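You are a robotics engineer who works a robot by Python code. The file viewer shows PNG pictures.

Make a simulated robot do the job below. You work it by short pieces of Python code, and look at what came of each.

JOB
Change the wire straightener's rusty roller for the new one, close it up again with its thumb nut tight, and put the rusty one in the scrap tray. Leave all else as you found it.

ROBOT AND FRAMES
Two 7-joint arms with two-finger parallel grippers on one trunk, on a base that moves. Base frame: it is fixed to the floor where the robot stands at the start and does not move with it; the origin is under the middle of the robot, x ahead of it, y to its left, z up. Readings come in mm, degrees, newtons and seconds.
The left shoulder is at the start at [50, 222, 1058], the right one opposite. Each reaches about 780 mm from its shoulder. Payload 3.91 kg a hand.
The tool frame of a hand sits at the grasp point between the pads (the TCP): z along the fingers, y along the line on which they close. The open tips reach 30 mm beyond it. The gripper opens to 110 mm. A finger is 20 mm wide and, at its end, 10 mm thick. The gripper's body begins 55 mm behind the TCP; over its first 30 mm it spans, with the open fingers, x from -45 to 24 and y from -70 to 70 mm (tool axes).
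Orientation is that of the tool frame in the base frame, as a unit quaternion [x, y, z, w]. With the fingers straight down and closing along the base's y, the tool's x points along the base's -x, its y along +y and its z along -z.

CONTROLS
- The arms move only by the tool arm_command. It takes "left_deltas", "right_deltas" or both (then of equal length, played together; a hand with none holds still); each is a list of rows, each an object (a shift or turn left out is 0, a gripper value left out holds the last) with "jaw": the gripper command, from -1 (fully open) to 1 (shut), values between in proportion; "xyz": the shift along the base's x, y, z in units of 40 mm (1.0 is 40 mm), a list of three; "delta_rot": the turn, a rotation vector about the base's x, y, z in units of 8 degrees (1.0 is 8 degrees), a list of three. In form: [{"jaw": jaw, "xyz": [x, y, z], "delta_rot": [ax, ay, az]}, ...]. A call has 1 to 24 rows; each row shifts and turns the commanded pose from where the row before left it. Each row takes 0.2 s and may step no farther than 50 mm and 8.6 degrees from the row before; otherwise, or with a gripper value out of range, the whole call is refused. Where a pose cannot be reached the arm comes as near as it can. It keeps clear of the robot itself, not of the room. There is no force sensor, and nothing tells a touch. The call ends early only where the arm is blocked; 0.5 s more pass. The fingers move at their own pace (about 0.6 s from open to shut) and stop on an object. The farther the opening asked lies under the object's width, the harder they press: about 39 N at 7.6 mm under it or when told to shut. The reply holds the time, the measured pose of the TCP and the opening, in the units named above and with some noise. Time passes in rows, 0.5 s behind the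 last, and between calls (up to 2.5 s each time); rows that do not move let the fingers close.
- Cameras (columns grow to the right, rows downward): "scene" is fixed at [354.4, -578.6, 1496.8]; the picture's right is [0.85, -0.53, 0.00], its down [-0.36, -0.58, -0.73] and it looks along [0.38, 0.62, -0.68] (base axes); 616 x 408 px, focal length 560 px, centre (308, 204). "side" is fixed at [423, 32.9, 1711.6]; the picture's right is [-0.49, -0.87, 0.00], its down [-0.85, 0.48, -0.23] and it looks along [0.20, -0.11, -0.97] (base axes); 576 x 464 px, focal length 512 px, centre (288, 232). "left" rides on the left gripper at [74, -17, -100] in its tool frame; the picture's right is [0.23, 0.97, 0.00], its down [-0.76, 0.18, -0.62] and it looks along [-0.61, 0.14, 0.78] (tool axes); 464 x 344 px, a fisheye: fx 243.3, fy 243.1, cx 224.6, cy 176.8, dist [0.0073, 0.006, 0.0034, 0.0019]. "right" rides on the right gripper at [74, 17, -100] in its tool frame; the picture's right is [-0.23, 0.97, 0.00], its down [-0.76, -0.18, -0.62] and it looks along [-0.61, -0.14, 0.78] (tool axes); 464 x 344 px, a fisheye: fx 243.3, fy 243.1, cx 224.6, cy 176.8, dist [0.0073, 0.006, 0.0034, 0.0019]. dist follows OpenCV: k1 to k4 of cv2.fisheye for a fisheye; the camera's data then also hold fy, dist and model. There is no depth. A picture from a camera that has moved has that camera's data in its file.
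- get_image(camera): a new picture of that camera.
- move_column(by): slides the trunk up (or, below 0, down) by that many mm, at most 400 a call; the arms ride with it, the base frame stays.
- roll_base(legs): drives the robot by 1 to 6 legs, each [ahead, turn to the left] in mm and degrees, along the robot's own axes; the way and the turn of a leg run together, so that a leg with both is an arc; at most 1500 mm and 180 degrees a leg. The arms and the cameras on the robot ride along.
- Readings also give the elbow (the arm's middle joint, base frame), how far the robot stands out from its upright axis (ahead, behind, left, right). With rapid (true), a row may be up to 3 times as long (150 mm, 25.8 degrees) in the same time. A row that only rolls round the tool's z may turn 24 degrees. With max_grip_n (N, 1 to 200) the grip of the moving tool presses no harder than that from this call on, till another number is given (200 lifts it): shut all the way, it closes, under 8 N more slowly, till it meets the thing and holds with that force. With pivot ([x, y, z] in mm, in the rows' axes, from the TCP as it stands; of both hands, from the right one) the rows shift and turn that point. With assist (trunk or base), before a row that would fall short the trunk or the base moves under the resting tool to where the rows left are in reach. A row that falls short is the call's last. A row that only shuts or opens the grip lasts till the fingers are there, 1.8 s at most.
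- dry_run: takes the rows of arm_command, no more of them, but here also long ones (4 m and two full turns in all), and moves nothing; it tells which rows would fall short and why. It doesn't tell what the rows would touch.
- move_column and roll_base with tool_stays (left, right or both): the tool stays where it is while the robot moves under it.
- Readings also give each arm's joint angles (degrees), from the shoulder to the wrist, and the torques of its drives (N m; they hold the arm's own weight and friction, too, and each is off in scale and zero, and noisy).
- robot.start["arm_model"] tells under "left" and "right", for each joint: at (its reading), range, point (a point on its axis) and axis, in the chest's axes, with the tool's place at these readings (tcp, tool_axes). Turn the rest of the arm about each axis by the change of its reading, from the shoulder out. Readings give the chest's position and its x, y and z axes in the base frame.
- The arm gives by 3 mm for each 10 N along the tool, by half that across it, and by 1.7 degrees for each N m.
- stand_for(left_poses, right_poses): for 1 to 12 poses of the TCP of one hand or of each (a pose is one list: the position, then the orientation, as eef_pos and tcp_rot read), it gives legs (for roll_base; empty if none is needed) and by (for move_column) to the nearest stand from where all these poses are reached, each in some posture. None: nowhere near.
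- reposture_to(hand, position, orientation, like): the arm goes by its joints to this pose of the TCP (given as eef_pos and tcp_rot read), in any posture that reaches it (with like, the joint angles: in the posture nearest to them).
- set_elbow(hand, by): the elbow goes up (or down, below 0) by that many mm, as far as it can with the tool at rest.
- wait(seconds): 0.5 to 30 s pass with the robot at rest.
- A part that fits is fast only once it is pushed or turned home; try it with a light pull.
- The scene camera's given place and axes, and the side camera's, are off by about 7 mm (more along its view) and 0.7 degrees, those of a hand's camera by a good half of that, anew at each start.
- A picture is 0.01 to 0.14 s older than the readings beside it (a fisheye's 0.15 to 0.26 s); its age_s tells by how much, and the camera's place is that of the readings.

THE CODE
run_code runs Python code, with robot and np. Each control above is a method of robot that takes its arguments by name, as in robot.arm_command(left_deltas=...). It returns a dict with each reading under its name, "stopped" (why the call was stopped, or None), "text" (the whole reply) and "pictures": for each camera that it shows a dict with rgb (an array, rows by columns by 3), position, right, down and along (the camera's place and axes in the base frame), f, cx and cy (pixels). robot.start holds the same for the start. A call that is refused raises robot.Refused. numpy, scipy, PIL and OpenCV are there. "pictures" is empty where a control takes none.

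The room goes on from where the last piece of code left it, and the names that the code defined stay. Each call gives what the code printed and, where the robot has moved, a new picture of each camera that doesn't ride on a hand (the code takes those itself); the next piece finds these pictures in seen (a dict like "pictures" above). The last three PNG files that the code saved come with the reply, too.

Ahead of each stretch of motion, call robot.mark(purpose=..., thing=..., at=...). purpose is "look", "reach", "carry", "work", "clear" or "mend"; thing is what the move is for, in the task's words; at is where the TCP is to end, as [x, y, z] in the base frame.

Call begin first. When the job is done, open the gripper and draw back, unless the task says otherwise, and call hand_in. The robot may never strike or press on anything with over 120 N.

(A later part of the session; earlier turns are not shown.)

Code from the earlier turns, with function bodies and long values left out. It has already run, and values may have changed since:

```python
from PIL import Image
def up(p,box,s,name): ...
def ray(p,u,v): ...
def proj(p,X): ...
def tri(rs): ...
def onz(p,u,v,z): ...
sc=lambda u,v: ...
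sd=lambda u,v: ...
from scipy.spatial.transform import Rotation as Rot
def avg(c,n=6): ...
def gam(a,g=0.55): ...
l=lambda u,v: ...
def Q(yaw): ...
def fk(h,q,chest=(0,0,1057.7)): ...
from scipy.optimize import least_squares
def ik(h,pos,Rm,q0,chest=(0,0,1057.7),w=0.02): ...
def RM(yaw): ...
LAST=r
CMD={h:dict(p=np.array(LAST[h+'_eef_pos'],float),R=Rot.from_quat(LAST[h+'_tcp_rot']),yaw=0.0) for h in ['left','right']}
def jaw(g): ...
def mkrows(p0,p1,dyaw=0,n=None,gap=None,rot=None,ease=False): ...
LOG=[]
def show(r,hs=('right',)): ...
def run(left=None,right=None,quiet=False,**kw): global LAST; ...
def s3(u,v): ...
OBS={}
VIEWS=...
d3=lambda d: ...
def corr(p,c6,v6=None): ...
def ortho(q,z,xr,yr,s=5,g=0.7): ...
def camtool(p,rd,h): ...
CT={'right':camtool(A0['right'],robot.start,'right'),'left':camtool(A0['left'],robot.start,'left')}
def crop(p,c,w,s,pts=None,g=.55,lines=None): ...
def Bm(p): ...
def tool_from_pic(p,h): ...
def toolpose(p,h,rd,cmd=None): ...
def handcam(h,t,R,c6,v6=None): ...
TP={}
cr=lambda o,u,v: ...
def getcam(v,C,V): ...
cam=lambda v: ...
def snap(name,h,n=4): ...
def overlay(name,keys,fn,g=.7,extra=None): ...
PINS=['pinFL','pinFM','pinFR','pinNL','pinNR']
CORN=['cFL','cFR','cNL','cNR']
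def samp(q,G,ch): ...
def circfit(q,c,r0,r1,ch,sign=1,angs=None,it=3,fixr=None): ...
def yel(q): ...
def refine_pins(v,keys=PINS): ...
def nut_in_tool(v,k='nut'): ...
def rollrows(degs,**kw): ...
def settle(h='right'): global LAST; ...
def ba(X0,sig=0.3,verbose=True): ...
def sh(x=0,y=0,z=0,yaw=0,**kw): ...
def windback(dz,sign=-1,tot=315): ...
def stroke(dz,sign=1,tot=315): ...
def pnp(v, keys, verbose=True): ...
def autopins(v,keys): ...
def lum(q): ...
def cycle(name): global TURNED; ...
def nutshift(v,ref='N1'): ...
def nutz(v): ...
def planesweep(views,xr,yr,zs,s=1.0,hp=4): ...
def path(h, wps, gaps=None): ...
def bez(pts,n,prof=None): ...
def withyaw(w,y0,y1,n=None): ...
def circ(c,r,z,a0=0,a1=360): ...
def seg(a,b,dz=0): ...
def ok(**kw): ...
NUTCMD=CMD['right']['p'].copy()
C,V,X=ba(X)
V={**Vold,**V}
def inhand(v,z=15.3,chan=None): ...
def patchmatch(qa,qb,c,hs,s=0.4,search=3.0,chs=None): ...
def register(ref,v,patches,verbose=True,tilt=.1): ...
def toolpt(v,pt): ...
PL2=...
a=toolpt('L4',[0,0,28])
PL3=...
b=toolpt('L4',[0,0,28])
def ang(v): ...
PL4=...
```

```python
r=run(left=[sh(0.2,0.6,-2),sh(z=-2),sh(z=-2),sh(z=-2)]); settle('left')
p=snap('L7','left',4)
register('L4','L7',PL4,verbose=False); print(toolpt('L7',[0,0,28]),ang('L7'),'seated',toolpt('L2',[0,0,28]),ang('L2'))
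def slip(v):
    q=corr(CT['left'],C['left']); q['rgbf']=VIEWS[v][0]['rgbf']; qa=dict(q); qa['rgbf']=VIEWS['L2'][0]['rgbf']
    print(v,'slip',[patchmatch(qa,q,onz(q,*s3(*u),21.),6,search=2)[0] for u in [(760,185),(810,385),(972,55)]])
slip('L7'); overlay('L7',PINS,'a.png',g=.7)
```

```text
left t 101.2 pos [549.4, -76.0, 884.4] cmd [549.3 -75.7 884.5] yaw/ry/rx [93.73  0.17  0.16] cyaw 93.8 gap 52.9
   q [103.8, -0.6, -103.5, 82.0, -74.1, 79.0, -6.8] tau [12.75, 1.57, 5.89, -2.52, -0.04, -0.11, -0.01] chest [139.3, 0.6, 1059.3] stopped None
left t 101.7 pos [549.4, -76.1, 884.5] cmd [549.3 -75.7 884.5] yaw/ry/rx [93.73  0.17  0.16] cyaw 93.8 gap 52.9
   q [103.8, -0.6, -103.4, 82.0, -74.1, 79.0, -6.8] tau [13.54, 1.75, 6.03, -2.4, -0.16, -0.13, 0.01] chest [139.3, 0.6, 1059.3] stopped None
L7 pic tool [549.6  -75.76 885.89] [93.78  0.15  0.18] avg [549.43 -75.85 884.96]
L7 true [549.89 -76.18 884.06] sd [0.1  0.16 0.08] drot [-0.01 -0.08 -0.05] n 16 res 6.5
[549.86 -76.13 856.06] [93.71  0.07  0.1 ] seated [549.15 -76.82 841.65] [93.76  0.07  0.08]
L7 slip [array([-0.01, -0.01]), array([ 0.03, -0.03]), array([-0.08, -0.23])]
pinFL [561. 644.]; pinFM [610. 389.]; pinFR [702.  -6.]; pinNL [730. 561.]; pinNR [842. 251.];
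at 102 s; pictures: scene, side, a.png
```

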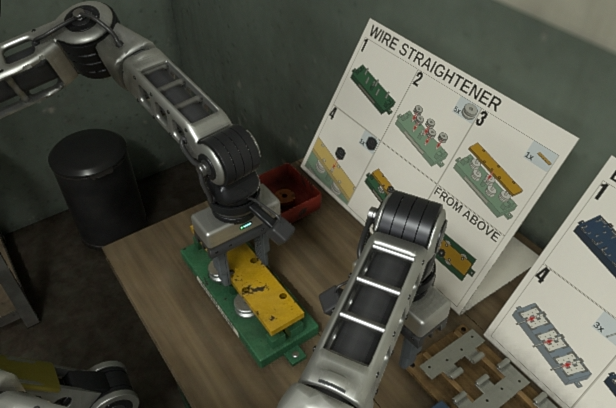

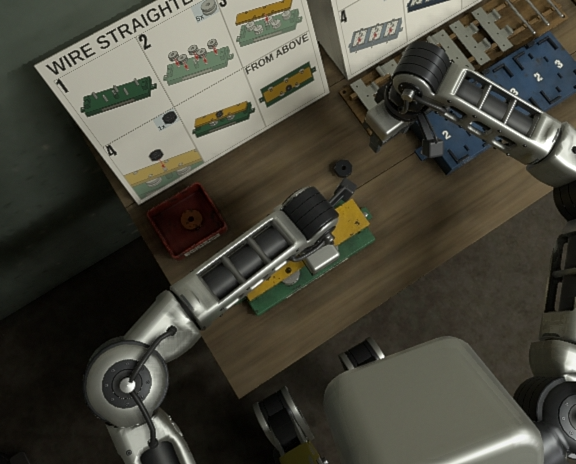

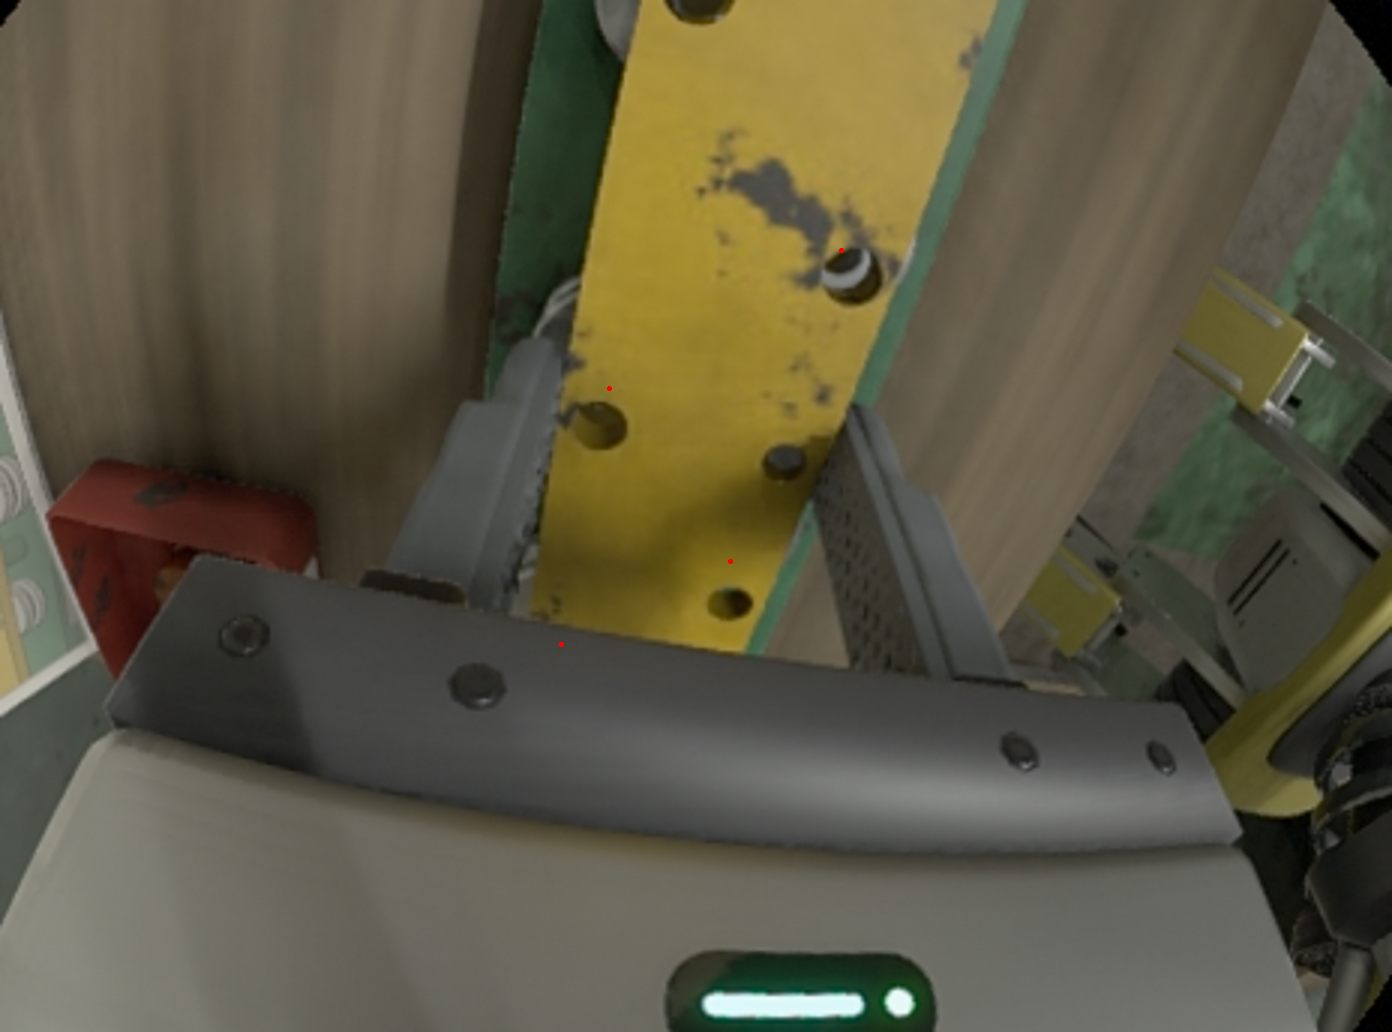

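```python
r=run(left=[sh(-0.4,-0.3,-2),sh(z=-2),sh(z=-2),sh(z=-2)])
lag=r['left_eef_pos'][2]-CMD['left']['p'][2]; print('lag',lag)
if lag<2.2 and r['left_joint torques'][0]>9.5:
    r=run(left=[sh(z=-3),sh(z=-2.7),sh(z=-2)])
settle('left')
p=snap('L8','left',4)
PL2b=[(40,540,834,7),(135,520,818,6),(495,340,820,6),(515,130,820,7),(600,35,838,6),(250,380,798,20),(1150,150,798,22),(1080,400,798,18),(1215,350,798,8),(55,665,801,8),(853,277,850,3),(787,490,859,3),(915,265,838,5),(599,425,850,3)]
register('L2','L8',PL2b,verbose=False); print(toolpt('L8',[0,0,28]),ang('L8'),'seated',toolpt('L2',[0,0,28]),ang('L2'))
slip('L8'); overlay('L8',[],'a.png',g=.7)
```

```text
left t 102.8 pos [549.6, -77.1, 876.7] cmd [548.9 -76.  876.5] yaw/ry/rx [93.73  0.17  0.16] cyaw 93.8 gap 52.9
   q [103.1, -0.8, -104.0, 81.9, -74.7, 78.3, -6.5] tau [13.12, 1.98, 5.64, -1.8, -0.15, -0.16, -0.06] chest [139.3, 0.6, 1059.3] stopped None
lag 0.20000000000004547
left t 103.9 pos [548.4, -77.7, 870.2] cmd [548.9 -76.  868.8] yaw/ry/rx [93.73  0.01  0.16] cyaw 93.8 gap 52.9
   q [102.5, -0.9, -104.5, 82.2, -75.3, 77.6, -6.2] tau [13.29, 0.73, 5.59, -1.99, 0.17, 0.0, 0.03] chest [139.4, 0.6, 1059.3] stopped None
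left t 104.4 pos [548.4, -77.7, 870.2] cmd [548.9 -76.  868.8] yaw/ry/rx [93.73  0.17  0.16] cyaw 93.8 gap 52.9
   q [102.4, -0.9, -104.5, 82.1, -75.3, 77.7, -6.3] tau [12.76, 1.4, 5.52, -1.97, -0.07, -0.07, 0.06] chest [139.3, 0.6, 1059.3] stopped None
L8 pic tool [548.46 -77.85 871.36] [93.72  0.22  0.06] avg [548.59 -77.18 870.12]
L8 true [548.99 -77.67 869.74] sd [0.07 0.07 0.08] drot [ 0.14  0.04 -0.04] n 14 res 7.2
[548.89 -77.57 841.74] [93.69  0.2   0.21] seated [549.15 -76.82 841.65] [93.76  0.07  0.08]
L8 slip [array([-0.01, -0.01]), array([ 0.04, -0.03]), array([-0.04, -0.06])]
at 104 s; pictures: scene, side, a.png
```

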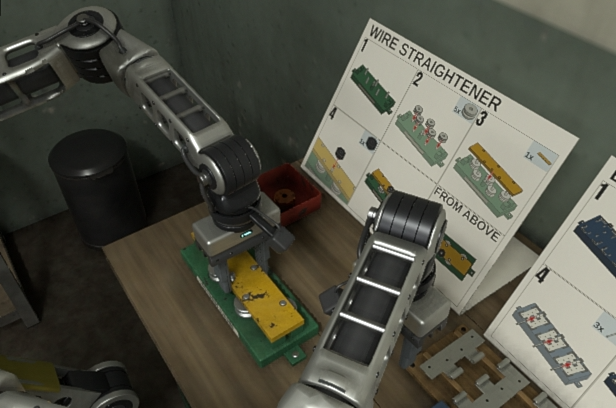

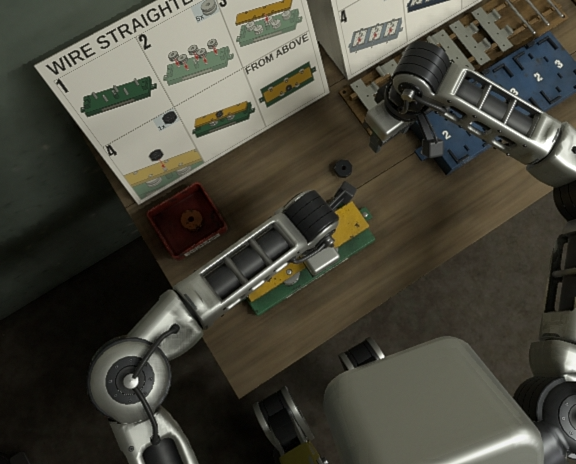

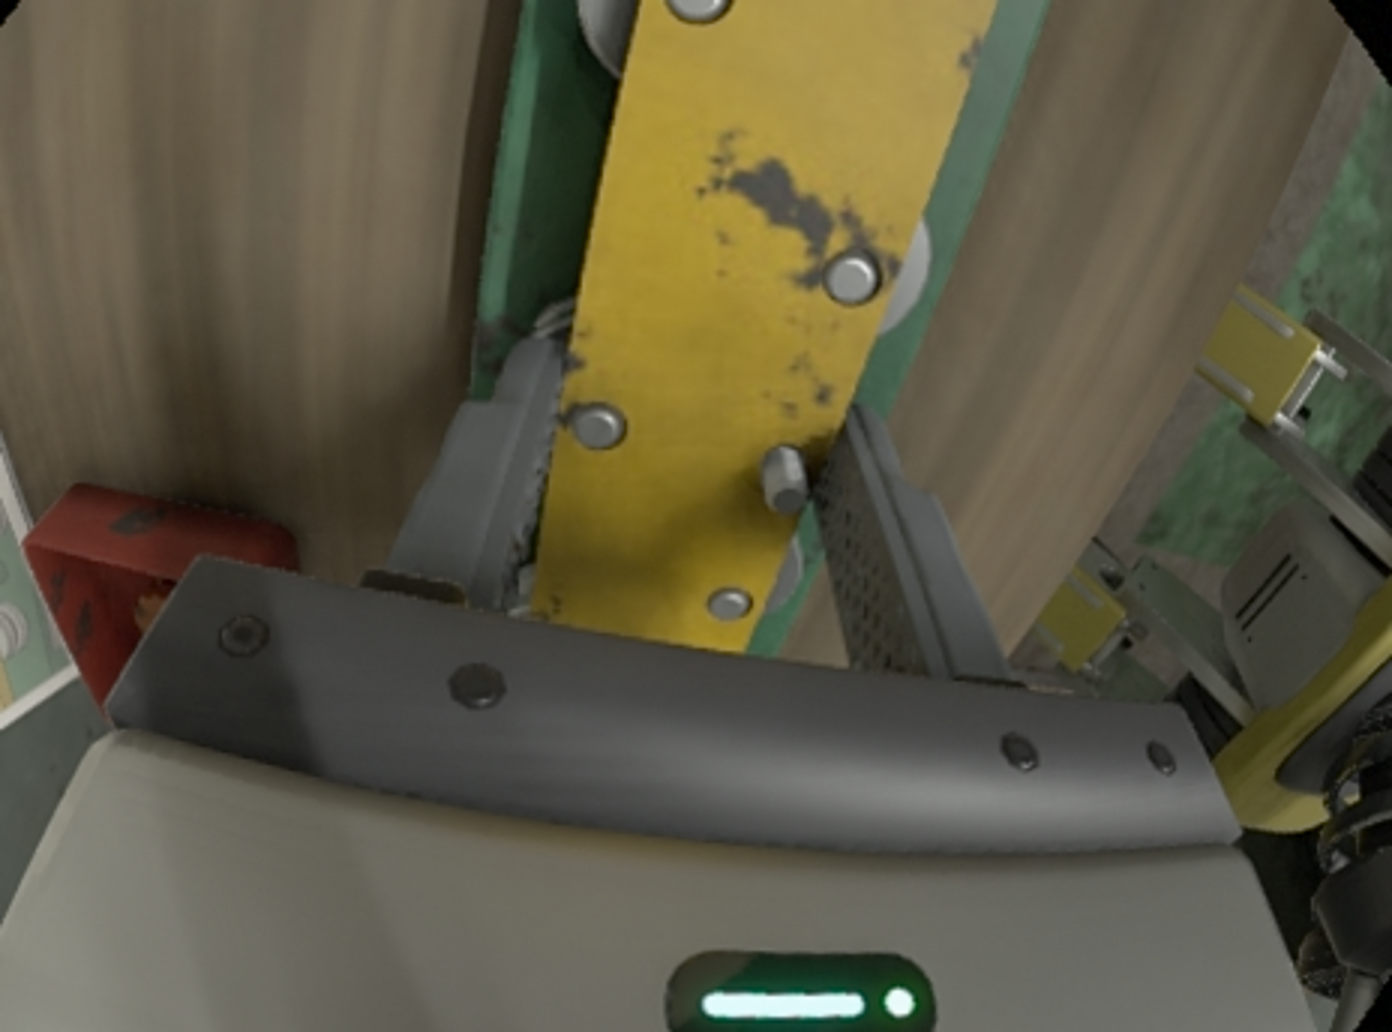

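```python
print('nut by R11',onz(cam('R11'),*s3(958,322),817.3))
robot.mark(purpose="clear",thing="wire straightener's cover",at=[490,250,990])
r=run(left=[{'jaw':jaw(76)},sh(z=14),sh(z=30)])
pl=CMD['left']['p'].copy(); pr=CMD['right']['p'].copy()
wl=list(bez([pl,pl+[0,15,50],[510,150,990],[490,250,990]],12))
ab=NUTCMD+[0,0,30]
wr=[pr]*4+list(bez([pr,[650,-240,905],ab+[0,0,25],ab],8))
L=path('left',wl,[None]*4+[110]*8); R=path('right',wr); ok(left=L,right=R)
robot.mark(purpose="reach",thing="thumb nut",at=NUTCMD.round(1).tolist())
r=run(left=L,right=R); settle()
p=snap('M1','right',6); overlay('M1',PINS+CORN,'a.png',g=.7)
q=cam('M1'); print(circfit(q,[651.3,-221.3,817.3],2.5,7,lum(q),1)); print(autopins('M1',['pinFR']))
```

```text
nut by R11 [ 650.38 -222.67  817.3 ]
left t 105.7 pos [549.8, -76.2, 914.5] cmd [548.9 -76.  912.8] yaw/ry/rx [93.73  0.17  0.16] cyaw 93.8 gap 75.5
   q [106.2, -0.3, -100.9, 81.3, -72.1, 82.1, -7.4] tau [12.08, 1.47, 5.15, -1.92, 0.04, -0.03, -0.01] chest [139.2, 0.6, 1059.3] stopped None
left t 108.6 pos [488.7, 247.1, 992.2] cmd [490. 250. 990.] yaw/ry/rx [93.73 -0.08 -0.08] cyaw 93.8 gap 110.1
   q [120.6, 63.2, -99.5, 120.6, -69.0, 98.3, -28.3] tau [7.37, -2.93, 4.35, -1.97, -0.19, -0.03, 0.05] chest [139.4, -0.3, 1056.2] stopped None
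right t 108.6 pos [651.7, -221.1, 863.0] cmd [ 651.5 -221.   863. ] yaw/ry/rx [ 7.68  0.   -0.  ] cyaw 7.5 gap 50.1
   q [83.0, 40.3, -79.9, 83.5, -95.9, 94.8, -145.2] tau [12.63, 1.56, 6.01, 0.65, -0.06, 0.01, 0.01] chest [139.4, -0.3, 1056.2] stopped None
right t 109.1 pos [651.6, -221.2, 863.0] cmd [ 651.5 -221.   863. ] yaw/ry/rx [ 7.68  0.   -0.  ] cyaw 7.5 gap 50.1
   q [83.0, 40.3, -79.9, 83.5, -95.9, 94.8, -145.2] tau [12.94, 1.29, 6.13, 0.16, -0.02, 0.07, -0.02] chest [139.3, -0.2, 1056.2] stopped None
M1 pic tool [ 653.87 -222.13  862.26] [ 7.59 -0.04 -0.03] avg [ 652.32 -221.44  862.75]
pinFL [1600.  122.]; pinFM [1416.   73.]; pinFR [1082.   22.]; pinNL [1551.  -74.]; pinNR [1279. -171.]; cFL [1653.  170.]; cFR [836.  74.]; cNL [1712.  -33.]; cNR [ 789. -271.]; (array([ 650.37, -221.52,  817.3 ]), np.float64(4.122214468871141), np.float64(0.12102766374535934))
M1 true tool [ 653.14 -220.88  863.04] drot [ 0.    0.   -0.02] res 0.0
[ 653.14 -220.88  863.04]
at 109 s; pictures: scene, side, a.png
```

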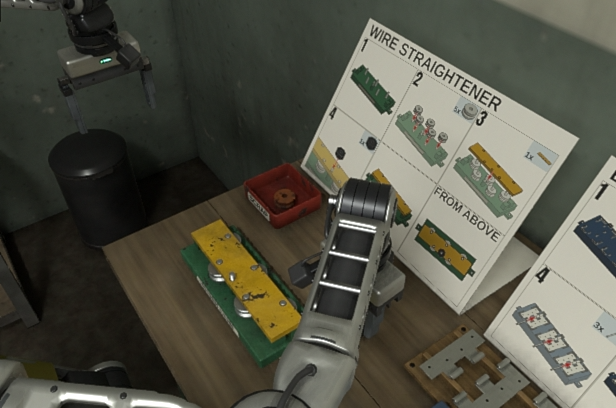

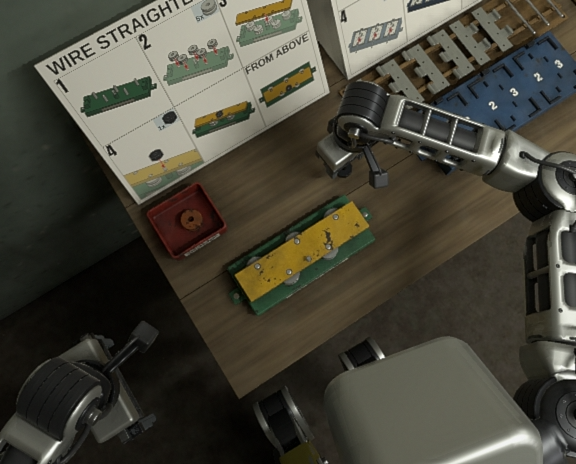

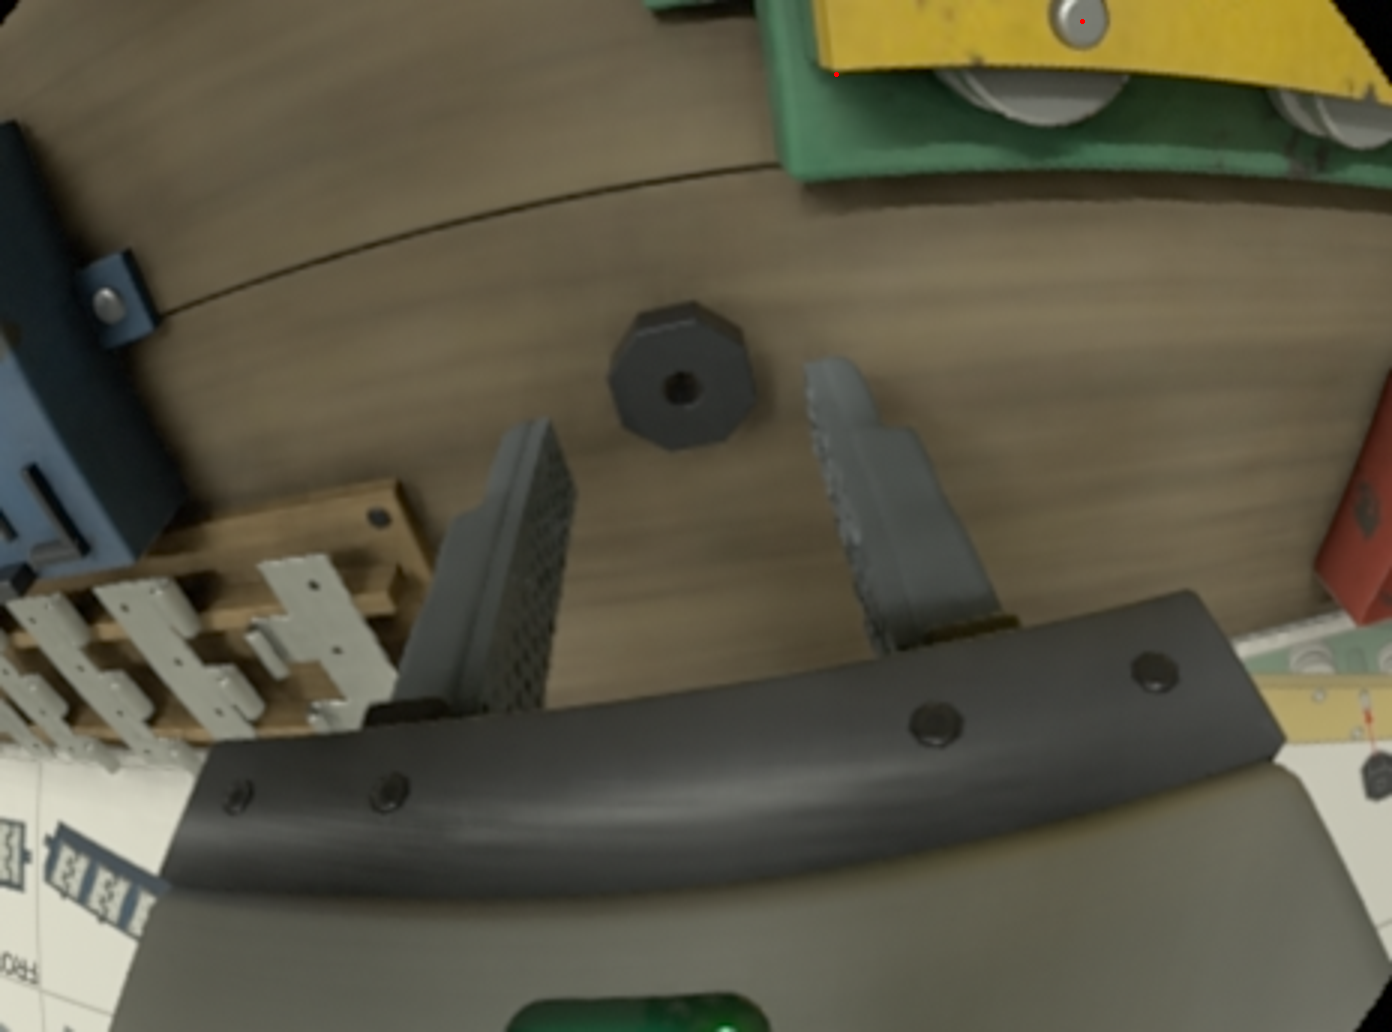

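```python
p0=CMD['right']['p'].copy(); tgt=p0+[-1.4,-0.1,-30.5]
rows=mkrows(p0,tgt,0,4,gap=43,ease=True)+[sh(),{'jaw':1.0}]
ok(right=rows); r=run(right=rows); settle()
p=snap('M2','right',6); overlay('M2',[],'a.png',g=.6)
print(nutshift('M2'),nutshift('N0'),nutshift('NP2'),nutshift('N5'))
```

```text
right t 110.7 pos [651.1, -220.8, 832.6] cmd [ 650.1 -221.1  832.5] yaw/ry/rx [7.68 0.01 0.11] cyaw 7.5 gap 30.6
   q [79.9, 40.4, -81.1, 83.5, -97.9, 91.3, -145.2] tau [12.64, 1.05, 6.14, 0.73, 0.07, -0.03, -0.01] chest [139.4, -0.2, 1056.2] stopped None
right t 111.2 pos [651.1, -220.7, 832.6] cmd [ 650.1 -221.1  832.5] yaw/ry/rx [7.68 0.01 0.11] cyaw 7.5 gap 30.6
   q [79.9, 40.4, -81.1, 83.5, -97.8, 91.3, -145.2] tau [13.09, 1.07, 6.13, 0.63, 0.02, 0.01, -0.02] chest [139.4, -0.2, 1056.2] stopped None
M2 pic tool [ 651.52 -221.3   831.31] [ 7.64 -0.01  0.01] avg [ 650.91 -221.03  832.14]
[-0.31 -1.41] [-0.46 -0.05] [-0.38 -2.34] [-0.13 -2.32]
at 111 s; pictures: scene, side, a.png
```

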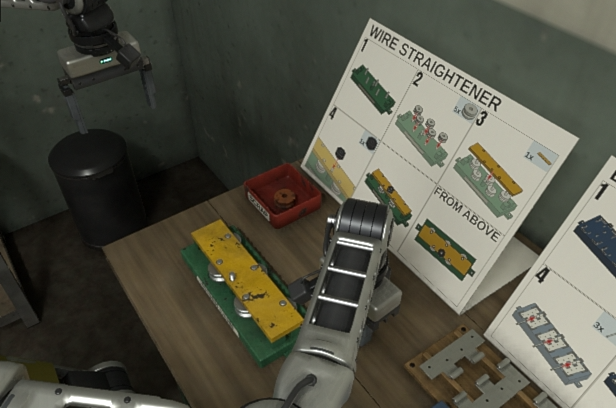

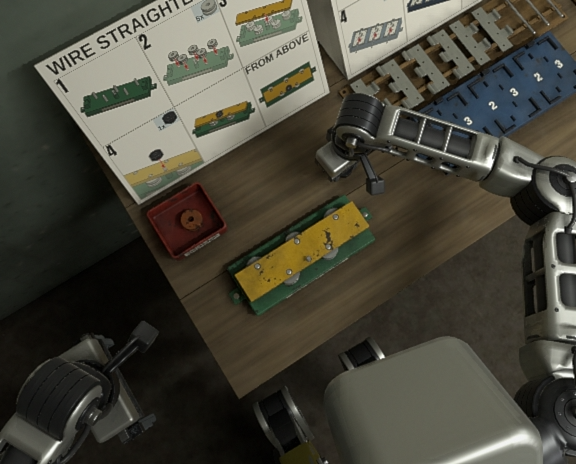

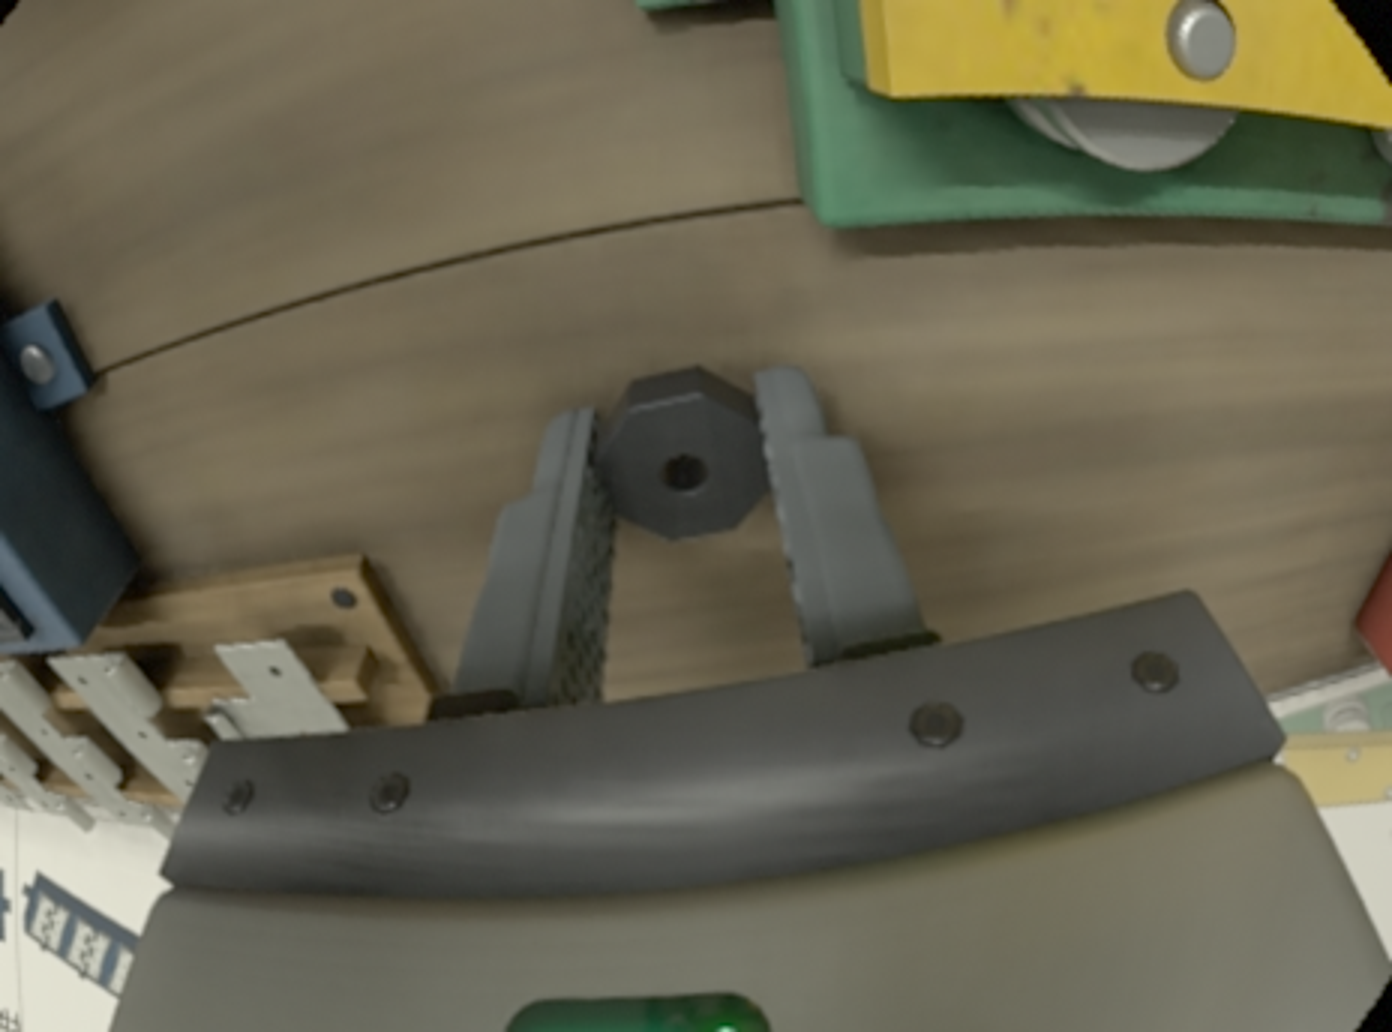

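```python
p0=CMD['right']['p'].copy(); ab=np.array([530.5,-75.8,898.])
w=[p0+[0,0,10]]+list(bez([p0+[0,0,10],p0+[0,0,120],ab+[0,0,55],ab+[0,0,12]],10))+[ab+[0,0,4],ab]
ys=[7.5]*4+list(np.linspace(7.5,52.5,8)[1:])+[52.5]*2
rows=path('right',[list(a)+[b] for a,b in zip(w,ys)]); print(np.round(w).tolist()); ok(right=rows)
robot.mark(purpose="carry",thing="thumb nut",at=[530.7,-76,888])
r=run(right=rows); settle()
p=snap('M3','right',6); print(nutshift('M3'))
PN=[(712,284,820,5),(875,360,820,7),(1045,515,820,6),(555,215,838,10),(310,115,838,6),(545,100,815,6),(930,380,815,6),(60,205,798,12),(700,100,798,20),(1325,430,798,8),(520,313,850,3),(291,358,850,3)]
t1=autopins('M3',['pinFR','pinNR']); print('by holes',toolpt('M3',[.2,.1,34]))
register('N4','M3',PN); print('by base',toolpt('M3',[.2,.1,34]),'stud',X['nut'],'N4 nut',toolpt('N4',[.2,.1,20]))
overlay('M3',PINS,'a.png',g=.6)
```

```text
[[650.0, -221.0, 842.0], [649.0, -220.0, 858.0], [645.0, -215.0, 879.0], [635.0, -203.0, 900.0], [620.0, -185.0, 918.0], [602.0, -163.0, 929.0], [583.0, -139.0, 935.0], [564.0, -117.0, 936.0], [548.0, -97.0, 932.0], [535.0, -82.0, 923.0], [530.0, -76.0, 910.0], [530.0, -76.0, 902.0], [530.0, -76.0, 898.0]]
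right t 114.1 pos [530.8, -76.7, 897.0] cmd [530.5 -75.8 898. ] yaw/ry/rx [52.36  0.   -0.  ] cyaw 52.5 gap 30.6
   q [89.4, 29.7, -82.9, 108.8, -88.2, 96.6, -153.3] tau [11.64, 0.5, 6.14, -0.4, -0.03, -0.01, -0.04] chest [140.2, -1.0, 1053.3] stopped None
right t 114.6 pos [530.9, -76.9, 897.3] cmd [530.5 -75.8 898. ] yaw/ry/rx [52.21  0.   -0.  ] cyaw 52.5 gap 30.6
   q [89.4, 29.8, -82.9, 108.8, -88.2, 96.7, -153.2] tau [12.14, 0.9, 6.28, -0.24, 0.02, 0.07, 0.02] chest [140.2, -1.0, 1053.3] stopped None
M3 pic tool [530.97 -76.38 896.96] [52.31  0.02 -0.03] avg [530.79 -76.36 897.42]
[-0.34 -1.24]
M3 true tool [531.25 -76.35 897.09] drot [ 0.    0.   -0.15] res 0.06
by holes [531.04 -76.45 863.09]
(712, 284) [511.7 -82.8 820. ] [0.24 0.47] 0.98
(875, 360) [499.8 -38.2 820. ] [0.34 0.67] 0.98
(1045, 515) [496.9  43.1 820. ] [0.33 0.49] 0.98
(555, 215) [ 515.6 -122.3  838. ] [0.35 0.77] 0.96
(310, 115) [ 526.7 -178.1  838. ] [0.   0.41] 0.97
(545, 100) [ 501.4 -139.7  815. ] [0.41 0.33] 1.0
(930, 380) [494.2 -19.6 815. ] [0.3  0.53] 0.99
(60, 205) [ 608.9 -261.3  798. ] [ 0.86 -0.14] 0.98
(700, 100) [ 481.2 -111.2  798. ] [0.33 0.64] 0.97
(1325, 430) [387.5 134.4 798. ] [0.35 0.03] 0.94
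(520, 313) [ 532.8 -116.6  850. ] [0.38 0.51] 0.99
(291, 358) [ 571.9 -153.7  850. ] [0.44 0.48] 0.99
M3 true [530.64 -76.92 897.22] sd [0.11 0.08 0.1 ] drot [ 0.06  0.11 -0.02] n 12 res 4.0
by base [530.37 -76.99 863.22] stud [530.66 -75.99 867.66] N4 nut [530.22 -76.54 867.88]
pinFL [830. 628.]; pinFM [597. 501.]; pinFR [309. 342.]; pinNL [816. 478.]; pinNR [531. 297.];
at 115 s; pictures: scene, side, a.png
```

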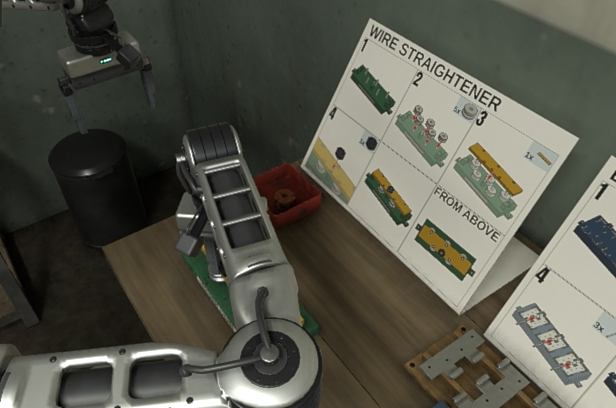

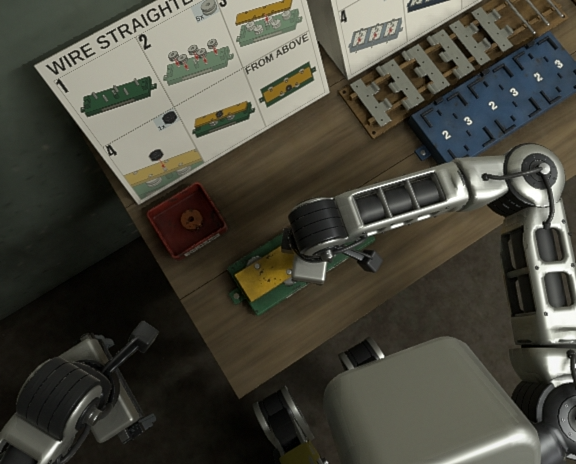

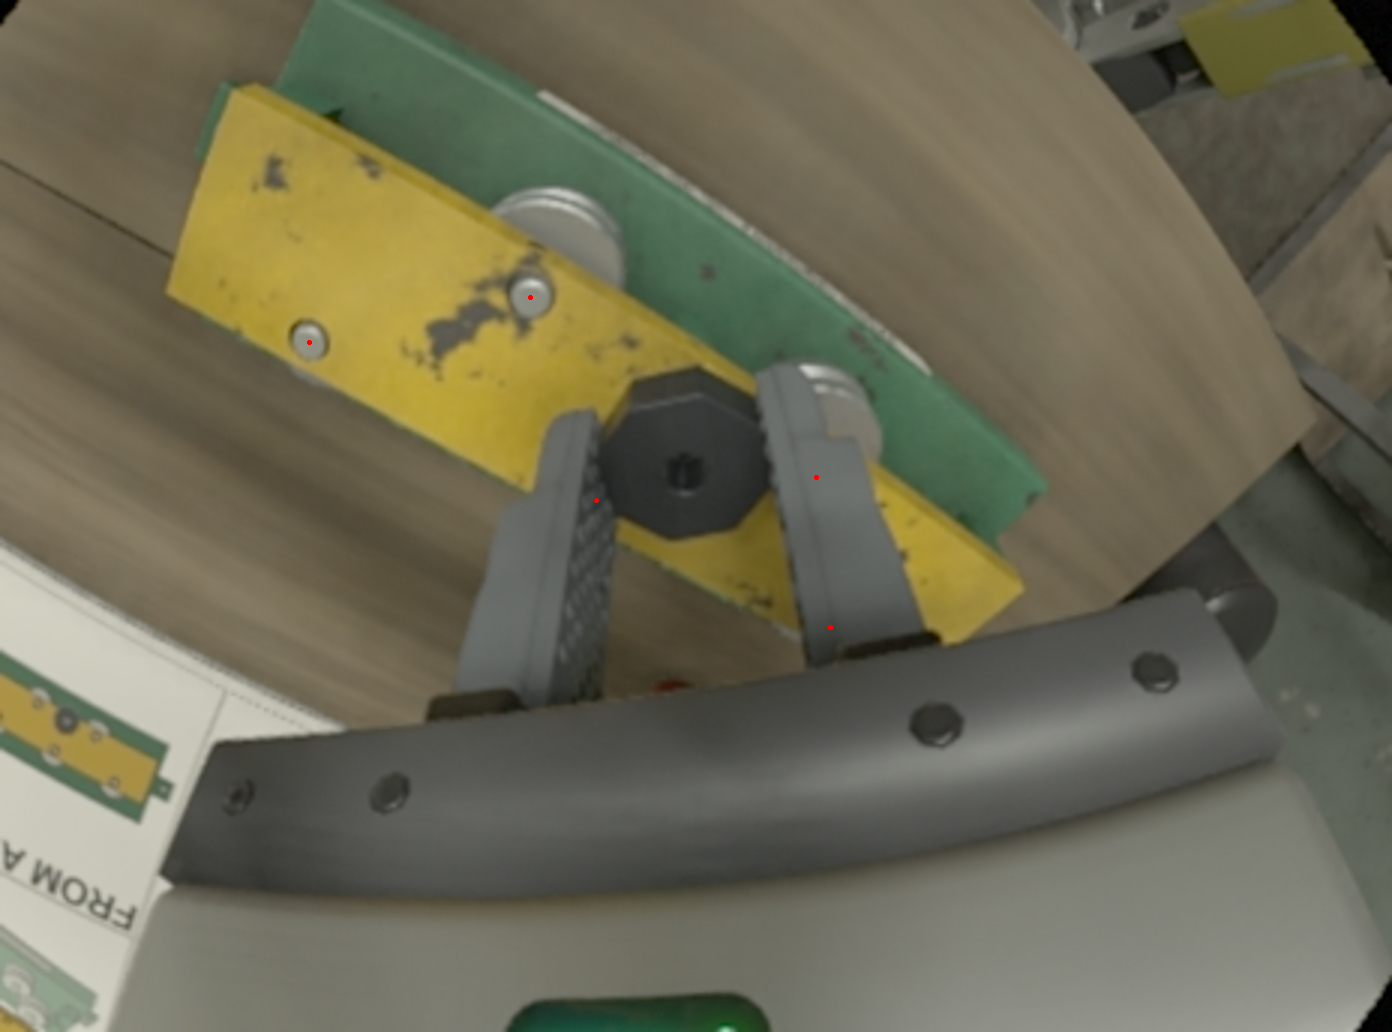

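```python
r=run(right=[sh(0.1,0.7,-2.5),sh(z=-2.5),sh(z=-2.5),sh(z=-2),sh(z=-1.5)]); settle()
p=snap('M4','right',4); register('N4','M4',PN,verbose=False); print(nutshift('M4'),nutz('M4'),toolpt('M4',[.2,.1,34]))
overlay('M4',PINS,'a.png',g=.6)
```

```text
right t 115.8 pos [530.9, -75.4, 888.8] cmd [530.6 -75.1 887. ] yaw/ry/rx [52.21  0.   -0.  ] cyaw 52.5 gap 30.6
   q [88.5, 29.6, -83.6, 108.8, -89.5, 95.8, -153.1] tau [9.8, -0.42, 5.21, -0.35, 0.03, -0.27, -0.09] chest [140.0, -1.0, 1053.4] stopped None
right t 116.3 pos [530.9, -75.4, 888.8] cmd [530.6 -75.1 887. ] yaw/ry/rx [52.21  0.   -0.  ] cyaw 52.5 gap 30.6
   q [88.5, 29.6, -83.6, 108.8, -89.4, 95.8, -153.1] tau [10.34, -0.21, 5.25, -0.01, 0.04, -0.23, -0.01] chest [140.0, -1.1, 1053.3] stopped None
M4 pic tool [532.19 -75.57 887.26] [52.15 -0.03 -0.09] avg [531.23 -75.36 887.69]
M4 true [530.85 -76.08 887.74] sd [0.09 0.08 0.1 ] drot [ 0.03  0.14 -0.01] n 12 res 3.3
[-0.13 -1.34] (np.float64(5.190693989028091), array([-0.01,  0.  ])) [530.58 -76.18 853.74]
pinFL [835. 650.]; pinFM [591. 522.]; pinFR [290. 358.]; pinNL [821. 498.]; pinNR [520. 311.];
at 116 s; pictures: scene, side, a.png
```

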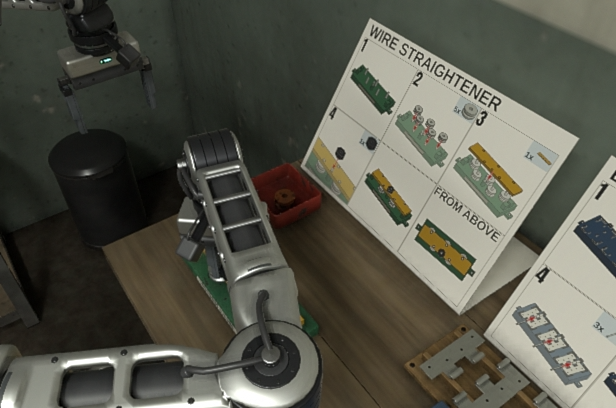

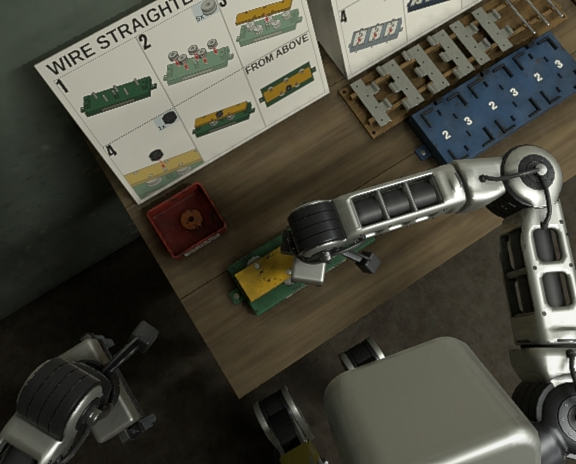

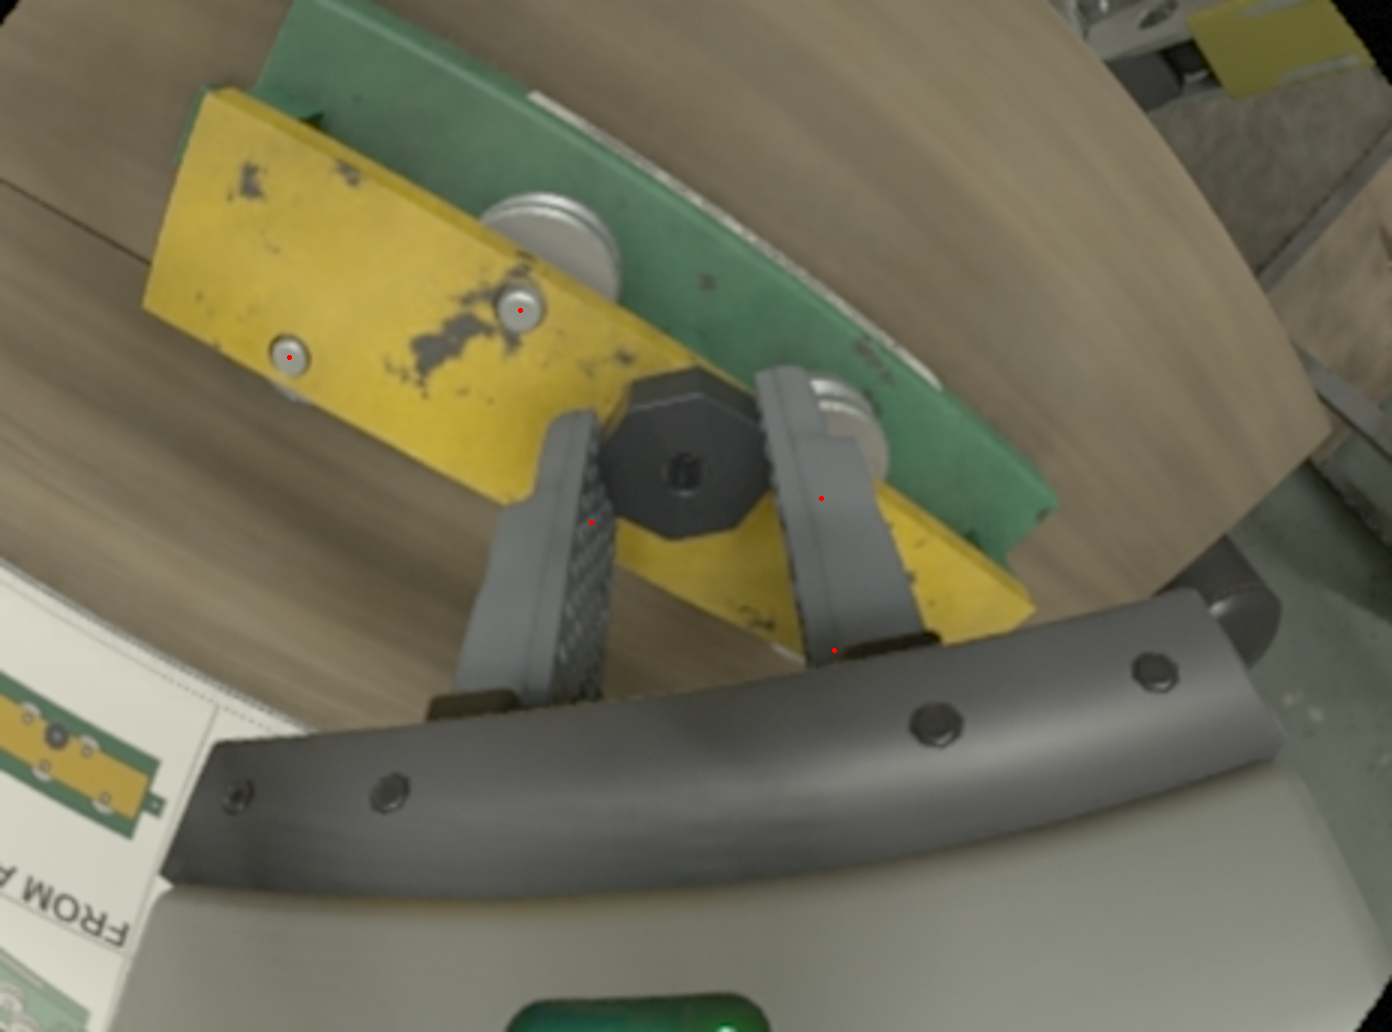

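```python
robot.mark(purpose="work",thing="thumb nut",at=[530.6,-75.4,885.5])
rows=stroke(-1.5,sign=-1); rows[0]['xyz'][1]=-0.3/40
ok(right=rows); r=run(right=rows); settle(); TIGHT=315
p=snap('T1','right'); autopins('T1',['pinFM','pinNR']); print(nutshift('T1'),nutz('T1'))
overlay('T1',PINS+['nut'],'a.png',g=.6)
```

```text
right t 119.9 pos [530.5, -76.4, 886.9] cmd [530.6 -75.4 885.5] yaw/ry/rx [97.62  0.   -0.  ] cyaw -262.5 gap 30.6
   q [86.5, 29.5, -82.2, 109.0, -90.9, 96.8, 161.4] tau [9.72, 0.3, 5.2, -0.25, 0.03, -0.11, 0.06] chest [138.7, -0.3, 1056.8] stopped None
right t 120.4 pos [530.5, -76.4, 886.9] cmd [530.6 -75.4 885.5] yaw/ry/rx [97.62  0.   -0.  ] cyaw -262.5 gap 30.6
   q [86.5, 29.5, -82.2, 109.0, -90.9, 96.8, 161.5] tau [9.98, 0.16, 4.96, -0.1, -0.01, -0.08, 0.04] chest [138.7, -0.3, 1056.8] stopped None
T1 pic tool [531.9  -75.41 887.33] [97.48  0.01 -0.05] avg [531.   -75.74 886.58]
T1 true tool [531.15 -74.97 885.91] drot [ 0.   -0.    0.19] res 0.06
[-0.18 -1.31] (np.float64(4.837175262781898), array([ 0.49, -0.01]))
pinFL [598. 673.]; pinFM [516. 435.]; pinFR [409.  65.]; pinNL [709. 553.]; pinNR [653. 226.]; nut [686. 459.];
at 120 s; pictures: scene, side, a.png
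```

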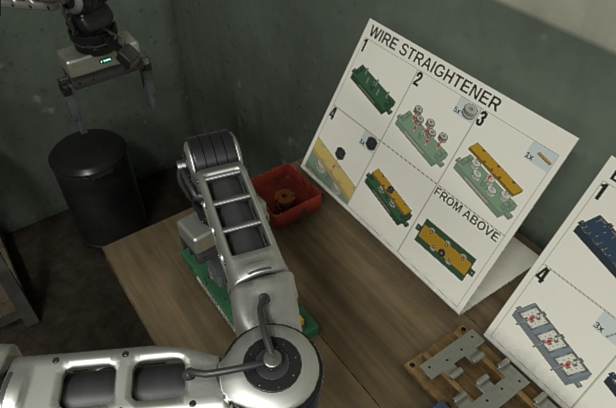

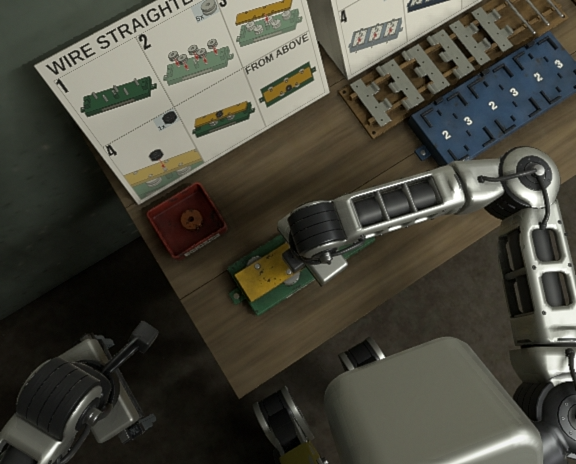

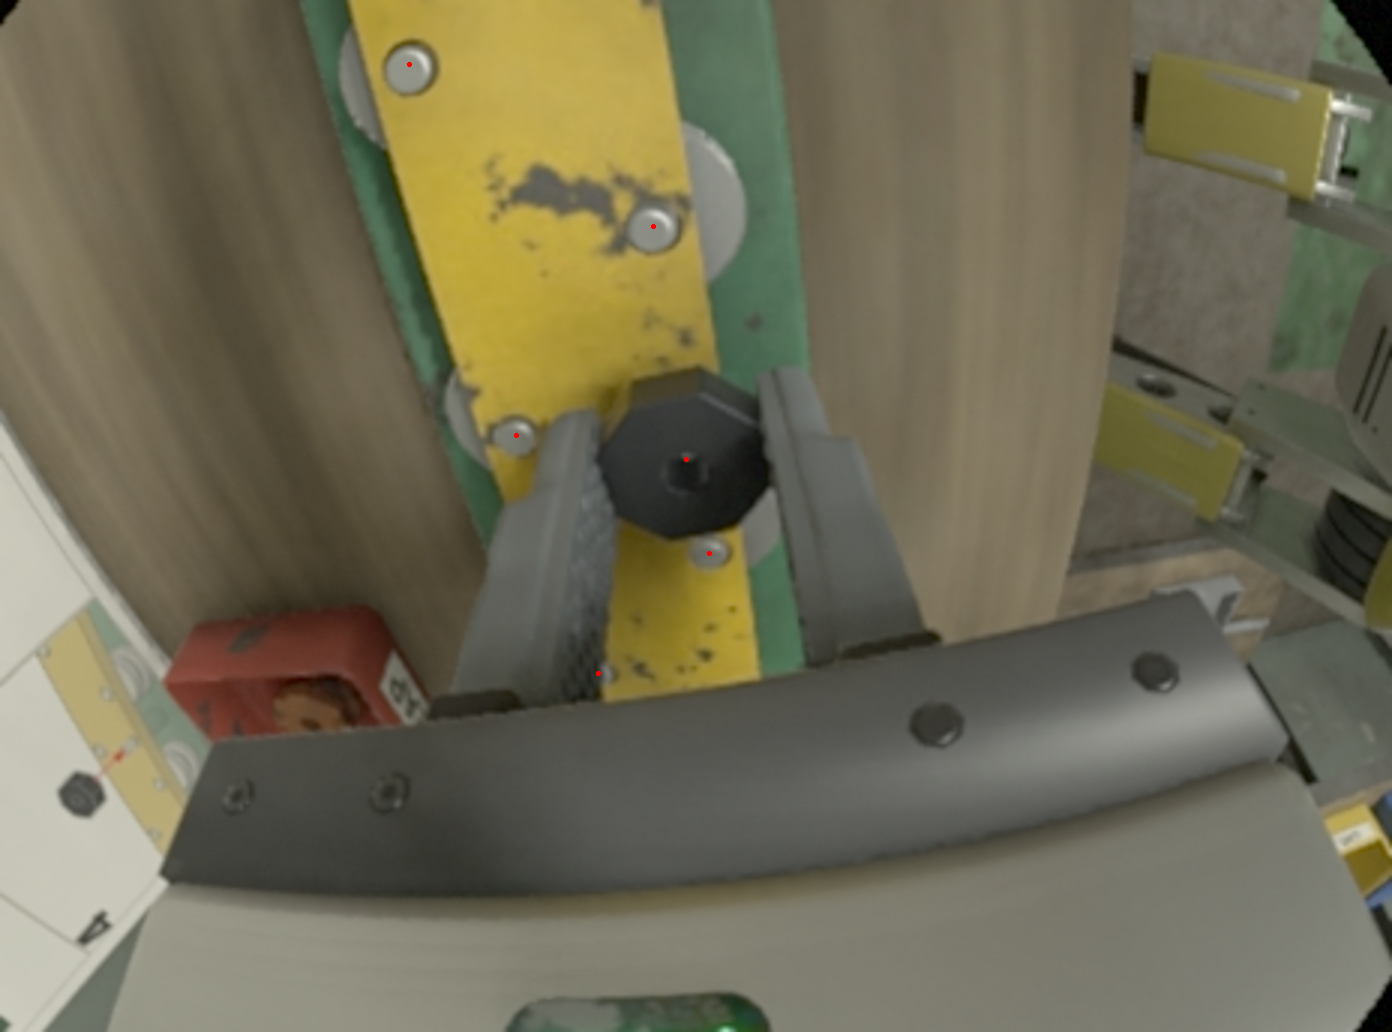

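```python
P4=['pinFR','pinFM','pinNR','pinNL']
def nut_height(v):
    t=autopins(v,P4)
    # stud axis relative to the (possibly shifted) cover is unsure by 0.5 mm; use the hand's height and the nut's place in the hand too
    u=np.array(OBS['N0']['nut'])+nutshift(v)-nutshift('N0'); q=cam(v)
    s=least_squares(lambda z:proj(q,[X['nut'][0]+SH[0],X['nut'][1]+SH[1],z[0]])-u,[868.])
    return round(s.x[0]-X['nut'][2],2),nutshift(v).round(2),t.round(2)
SH=np.array([0.67,0.54])
print(nut_height('T1'))
def tcycle(name,tot=315):
    global TIGHT
    run(right=windback(0,sign=1),quiet=True); print('regrip gap',LAST['right_finger_gap'],LAST['right_eef_pos'])
    rows=stroke(-1.1,sign=-1,tot=tot); ok(right=rows)
    run(right=rows,quiet=True); TIGHT+=tot; settle(); snap(name,'right')
robot.mark(purpose="work",thing="thumb nut",at=[530.6,-75.4,884.4])
tcycle('T2'); print(TIGHT,nut_height('T2'))
overlay('T2',PINS+['nut'],'a.png',g=.6)
```

```text
T1 true tool [531.13 -75.31 886.6 ] drot [-0.05 -0.    0.08] res 0.34
(np.float64(4.16), array([-0.18, -1.31]), array([531.13, -75.31, 886.6 ]))
regrip gap 30.6 [529.4, -75.7, 883.9]
right t 128.8 pos [532.0, -76.1, 882.4] cmd [530.6 -75.4 884.4] yaw/ry/rx [96.97  0.17  0.15] cyaw -262.5 gap 30.6
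   q [86.0, 29.8, -82.4, 109.0, -91.3, 96.3, 161.8] tau [12.6, 0.32, 7.16, -1.01, -0.66, -0.32, 0.05] chest [138.1, -1.5, 1056.2] stopped None
T2 pic tool [531.55 -74.95 881.32] [97.06  0.01  0.24] avg [531.38 -75.48 882.71]
T2 true tool [531.23 -75.77 881.63] drot [-0.05  0.   -0.13] res 0.22000000000000003
630 (np.float64(2.37), array([0.05, 2.6 ]), array([531.23, -75.77, 881.63]))
pinFL [601. 687.]; pinFM [514. 450.]; pinFR [398.  74.]; pinNL [713. 567.]; pinNR [651. 237.]; nut [687. 475.];
at 129 s; pictures: scene, side, a.png
```

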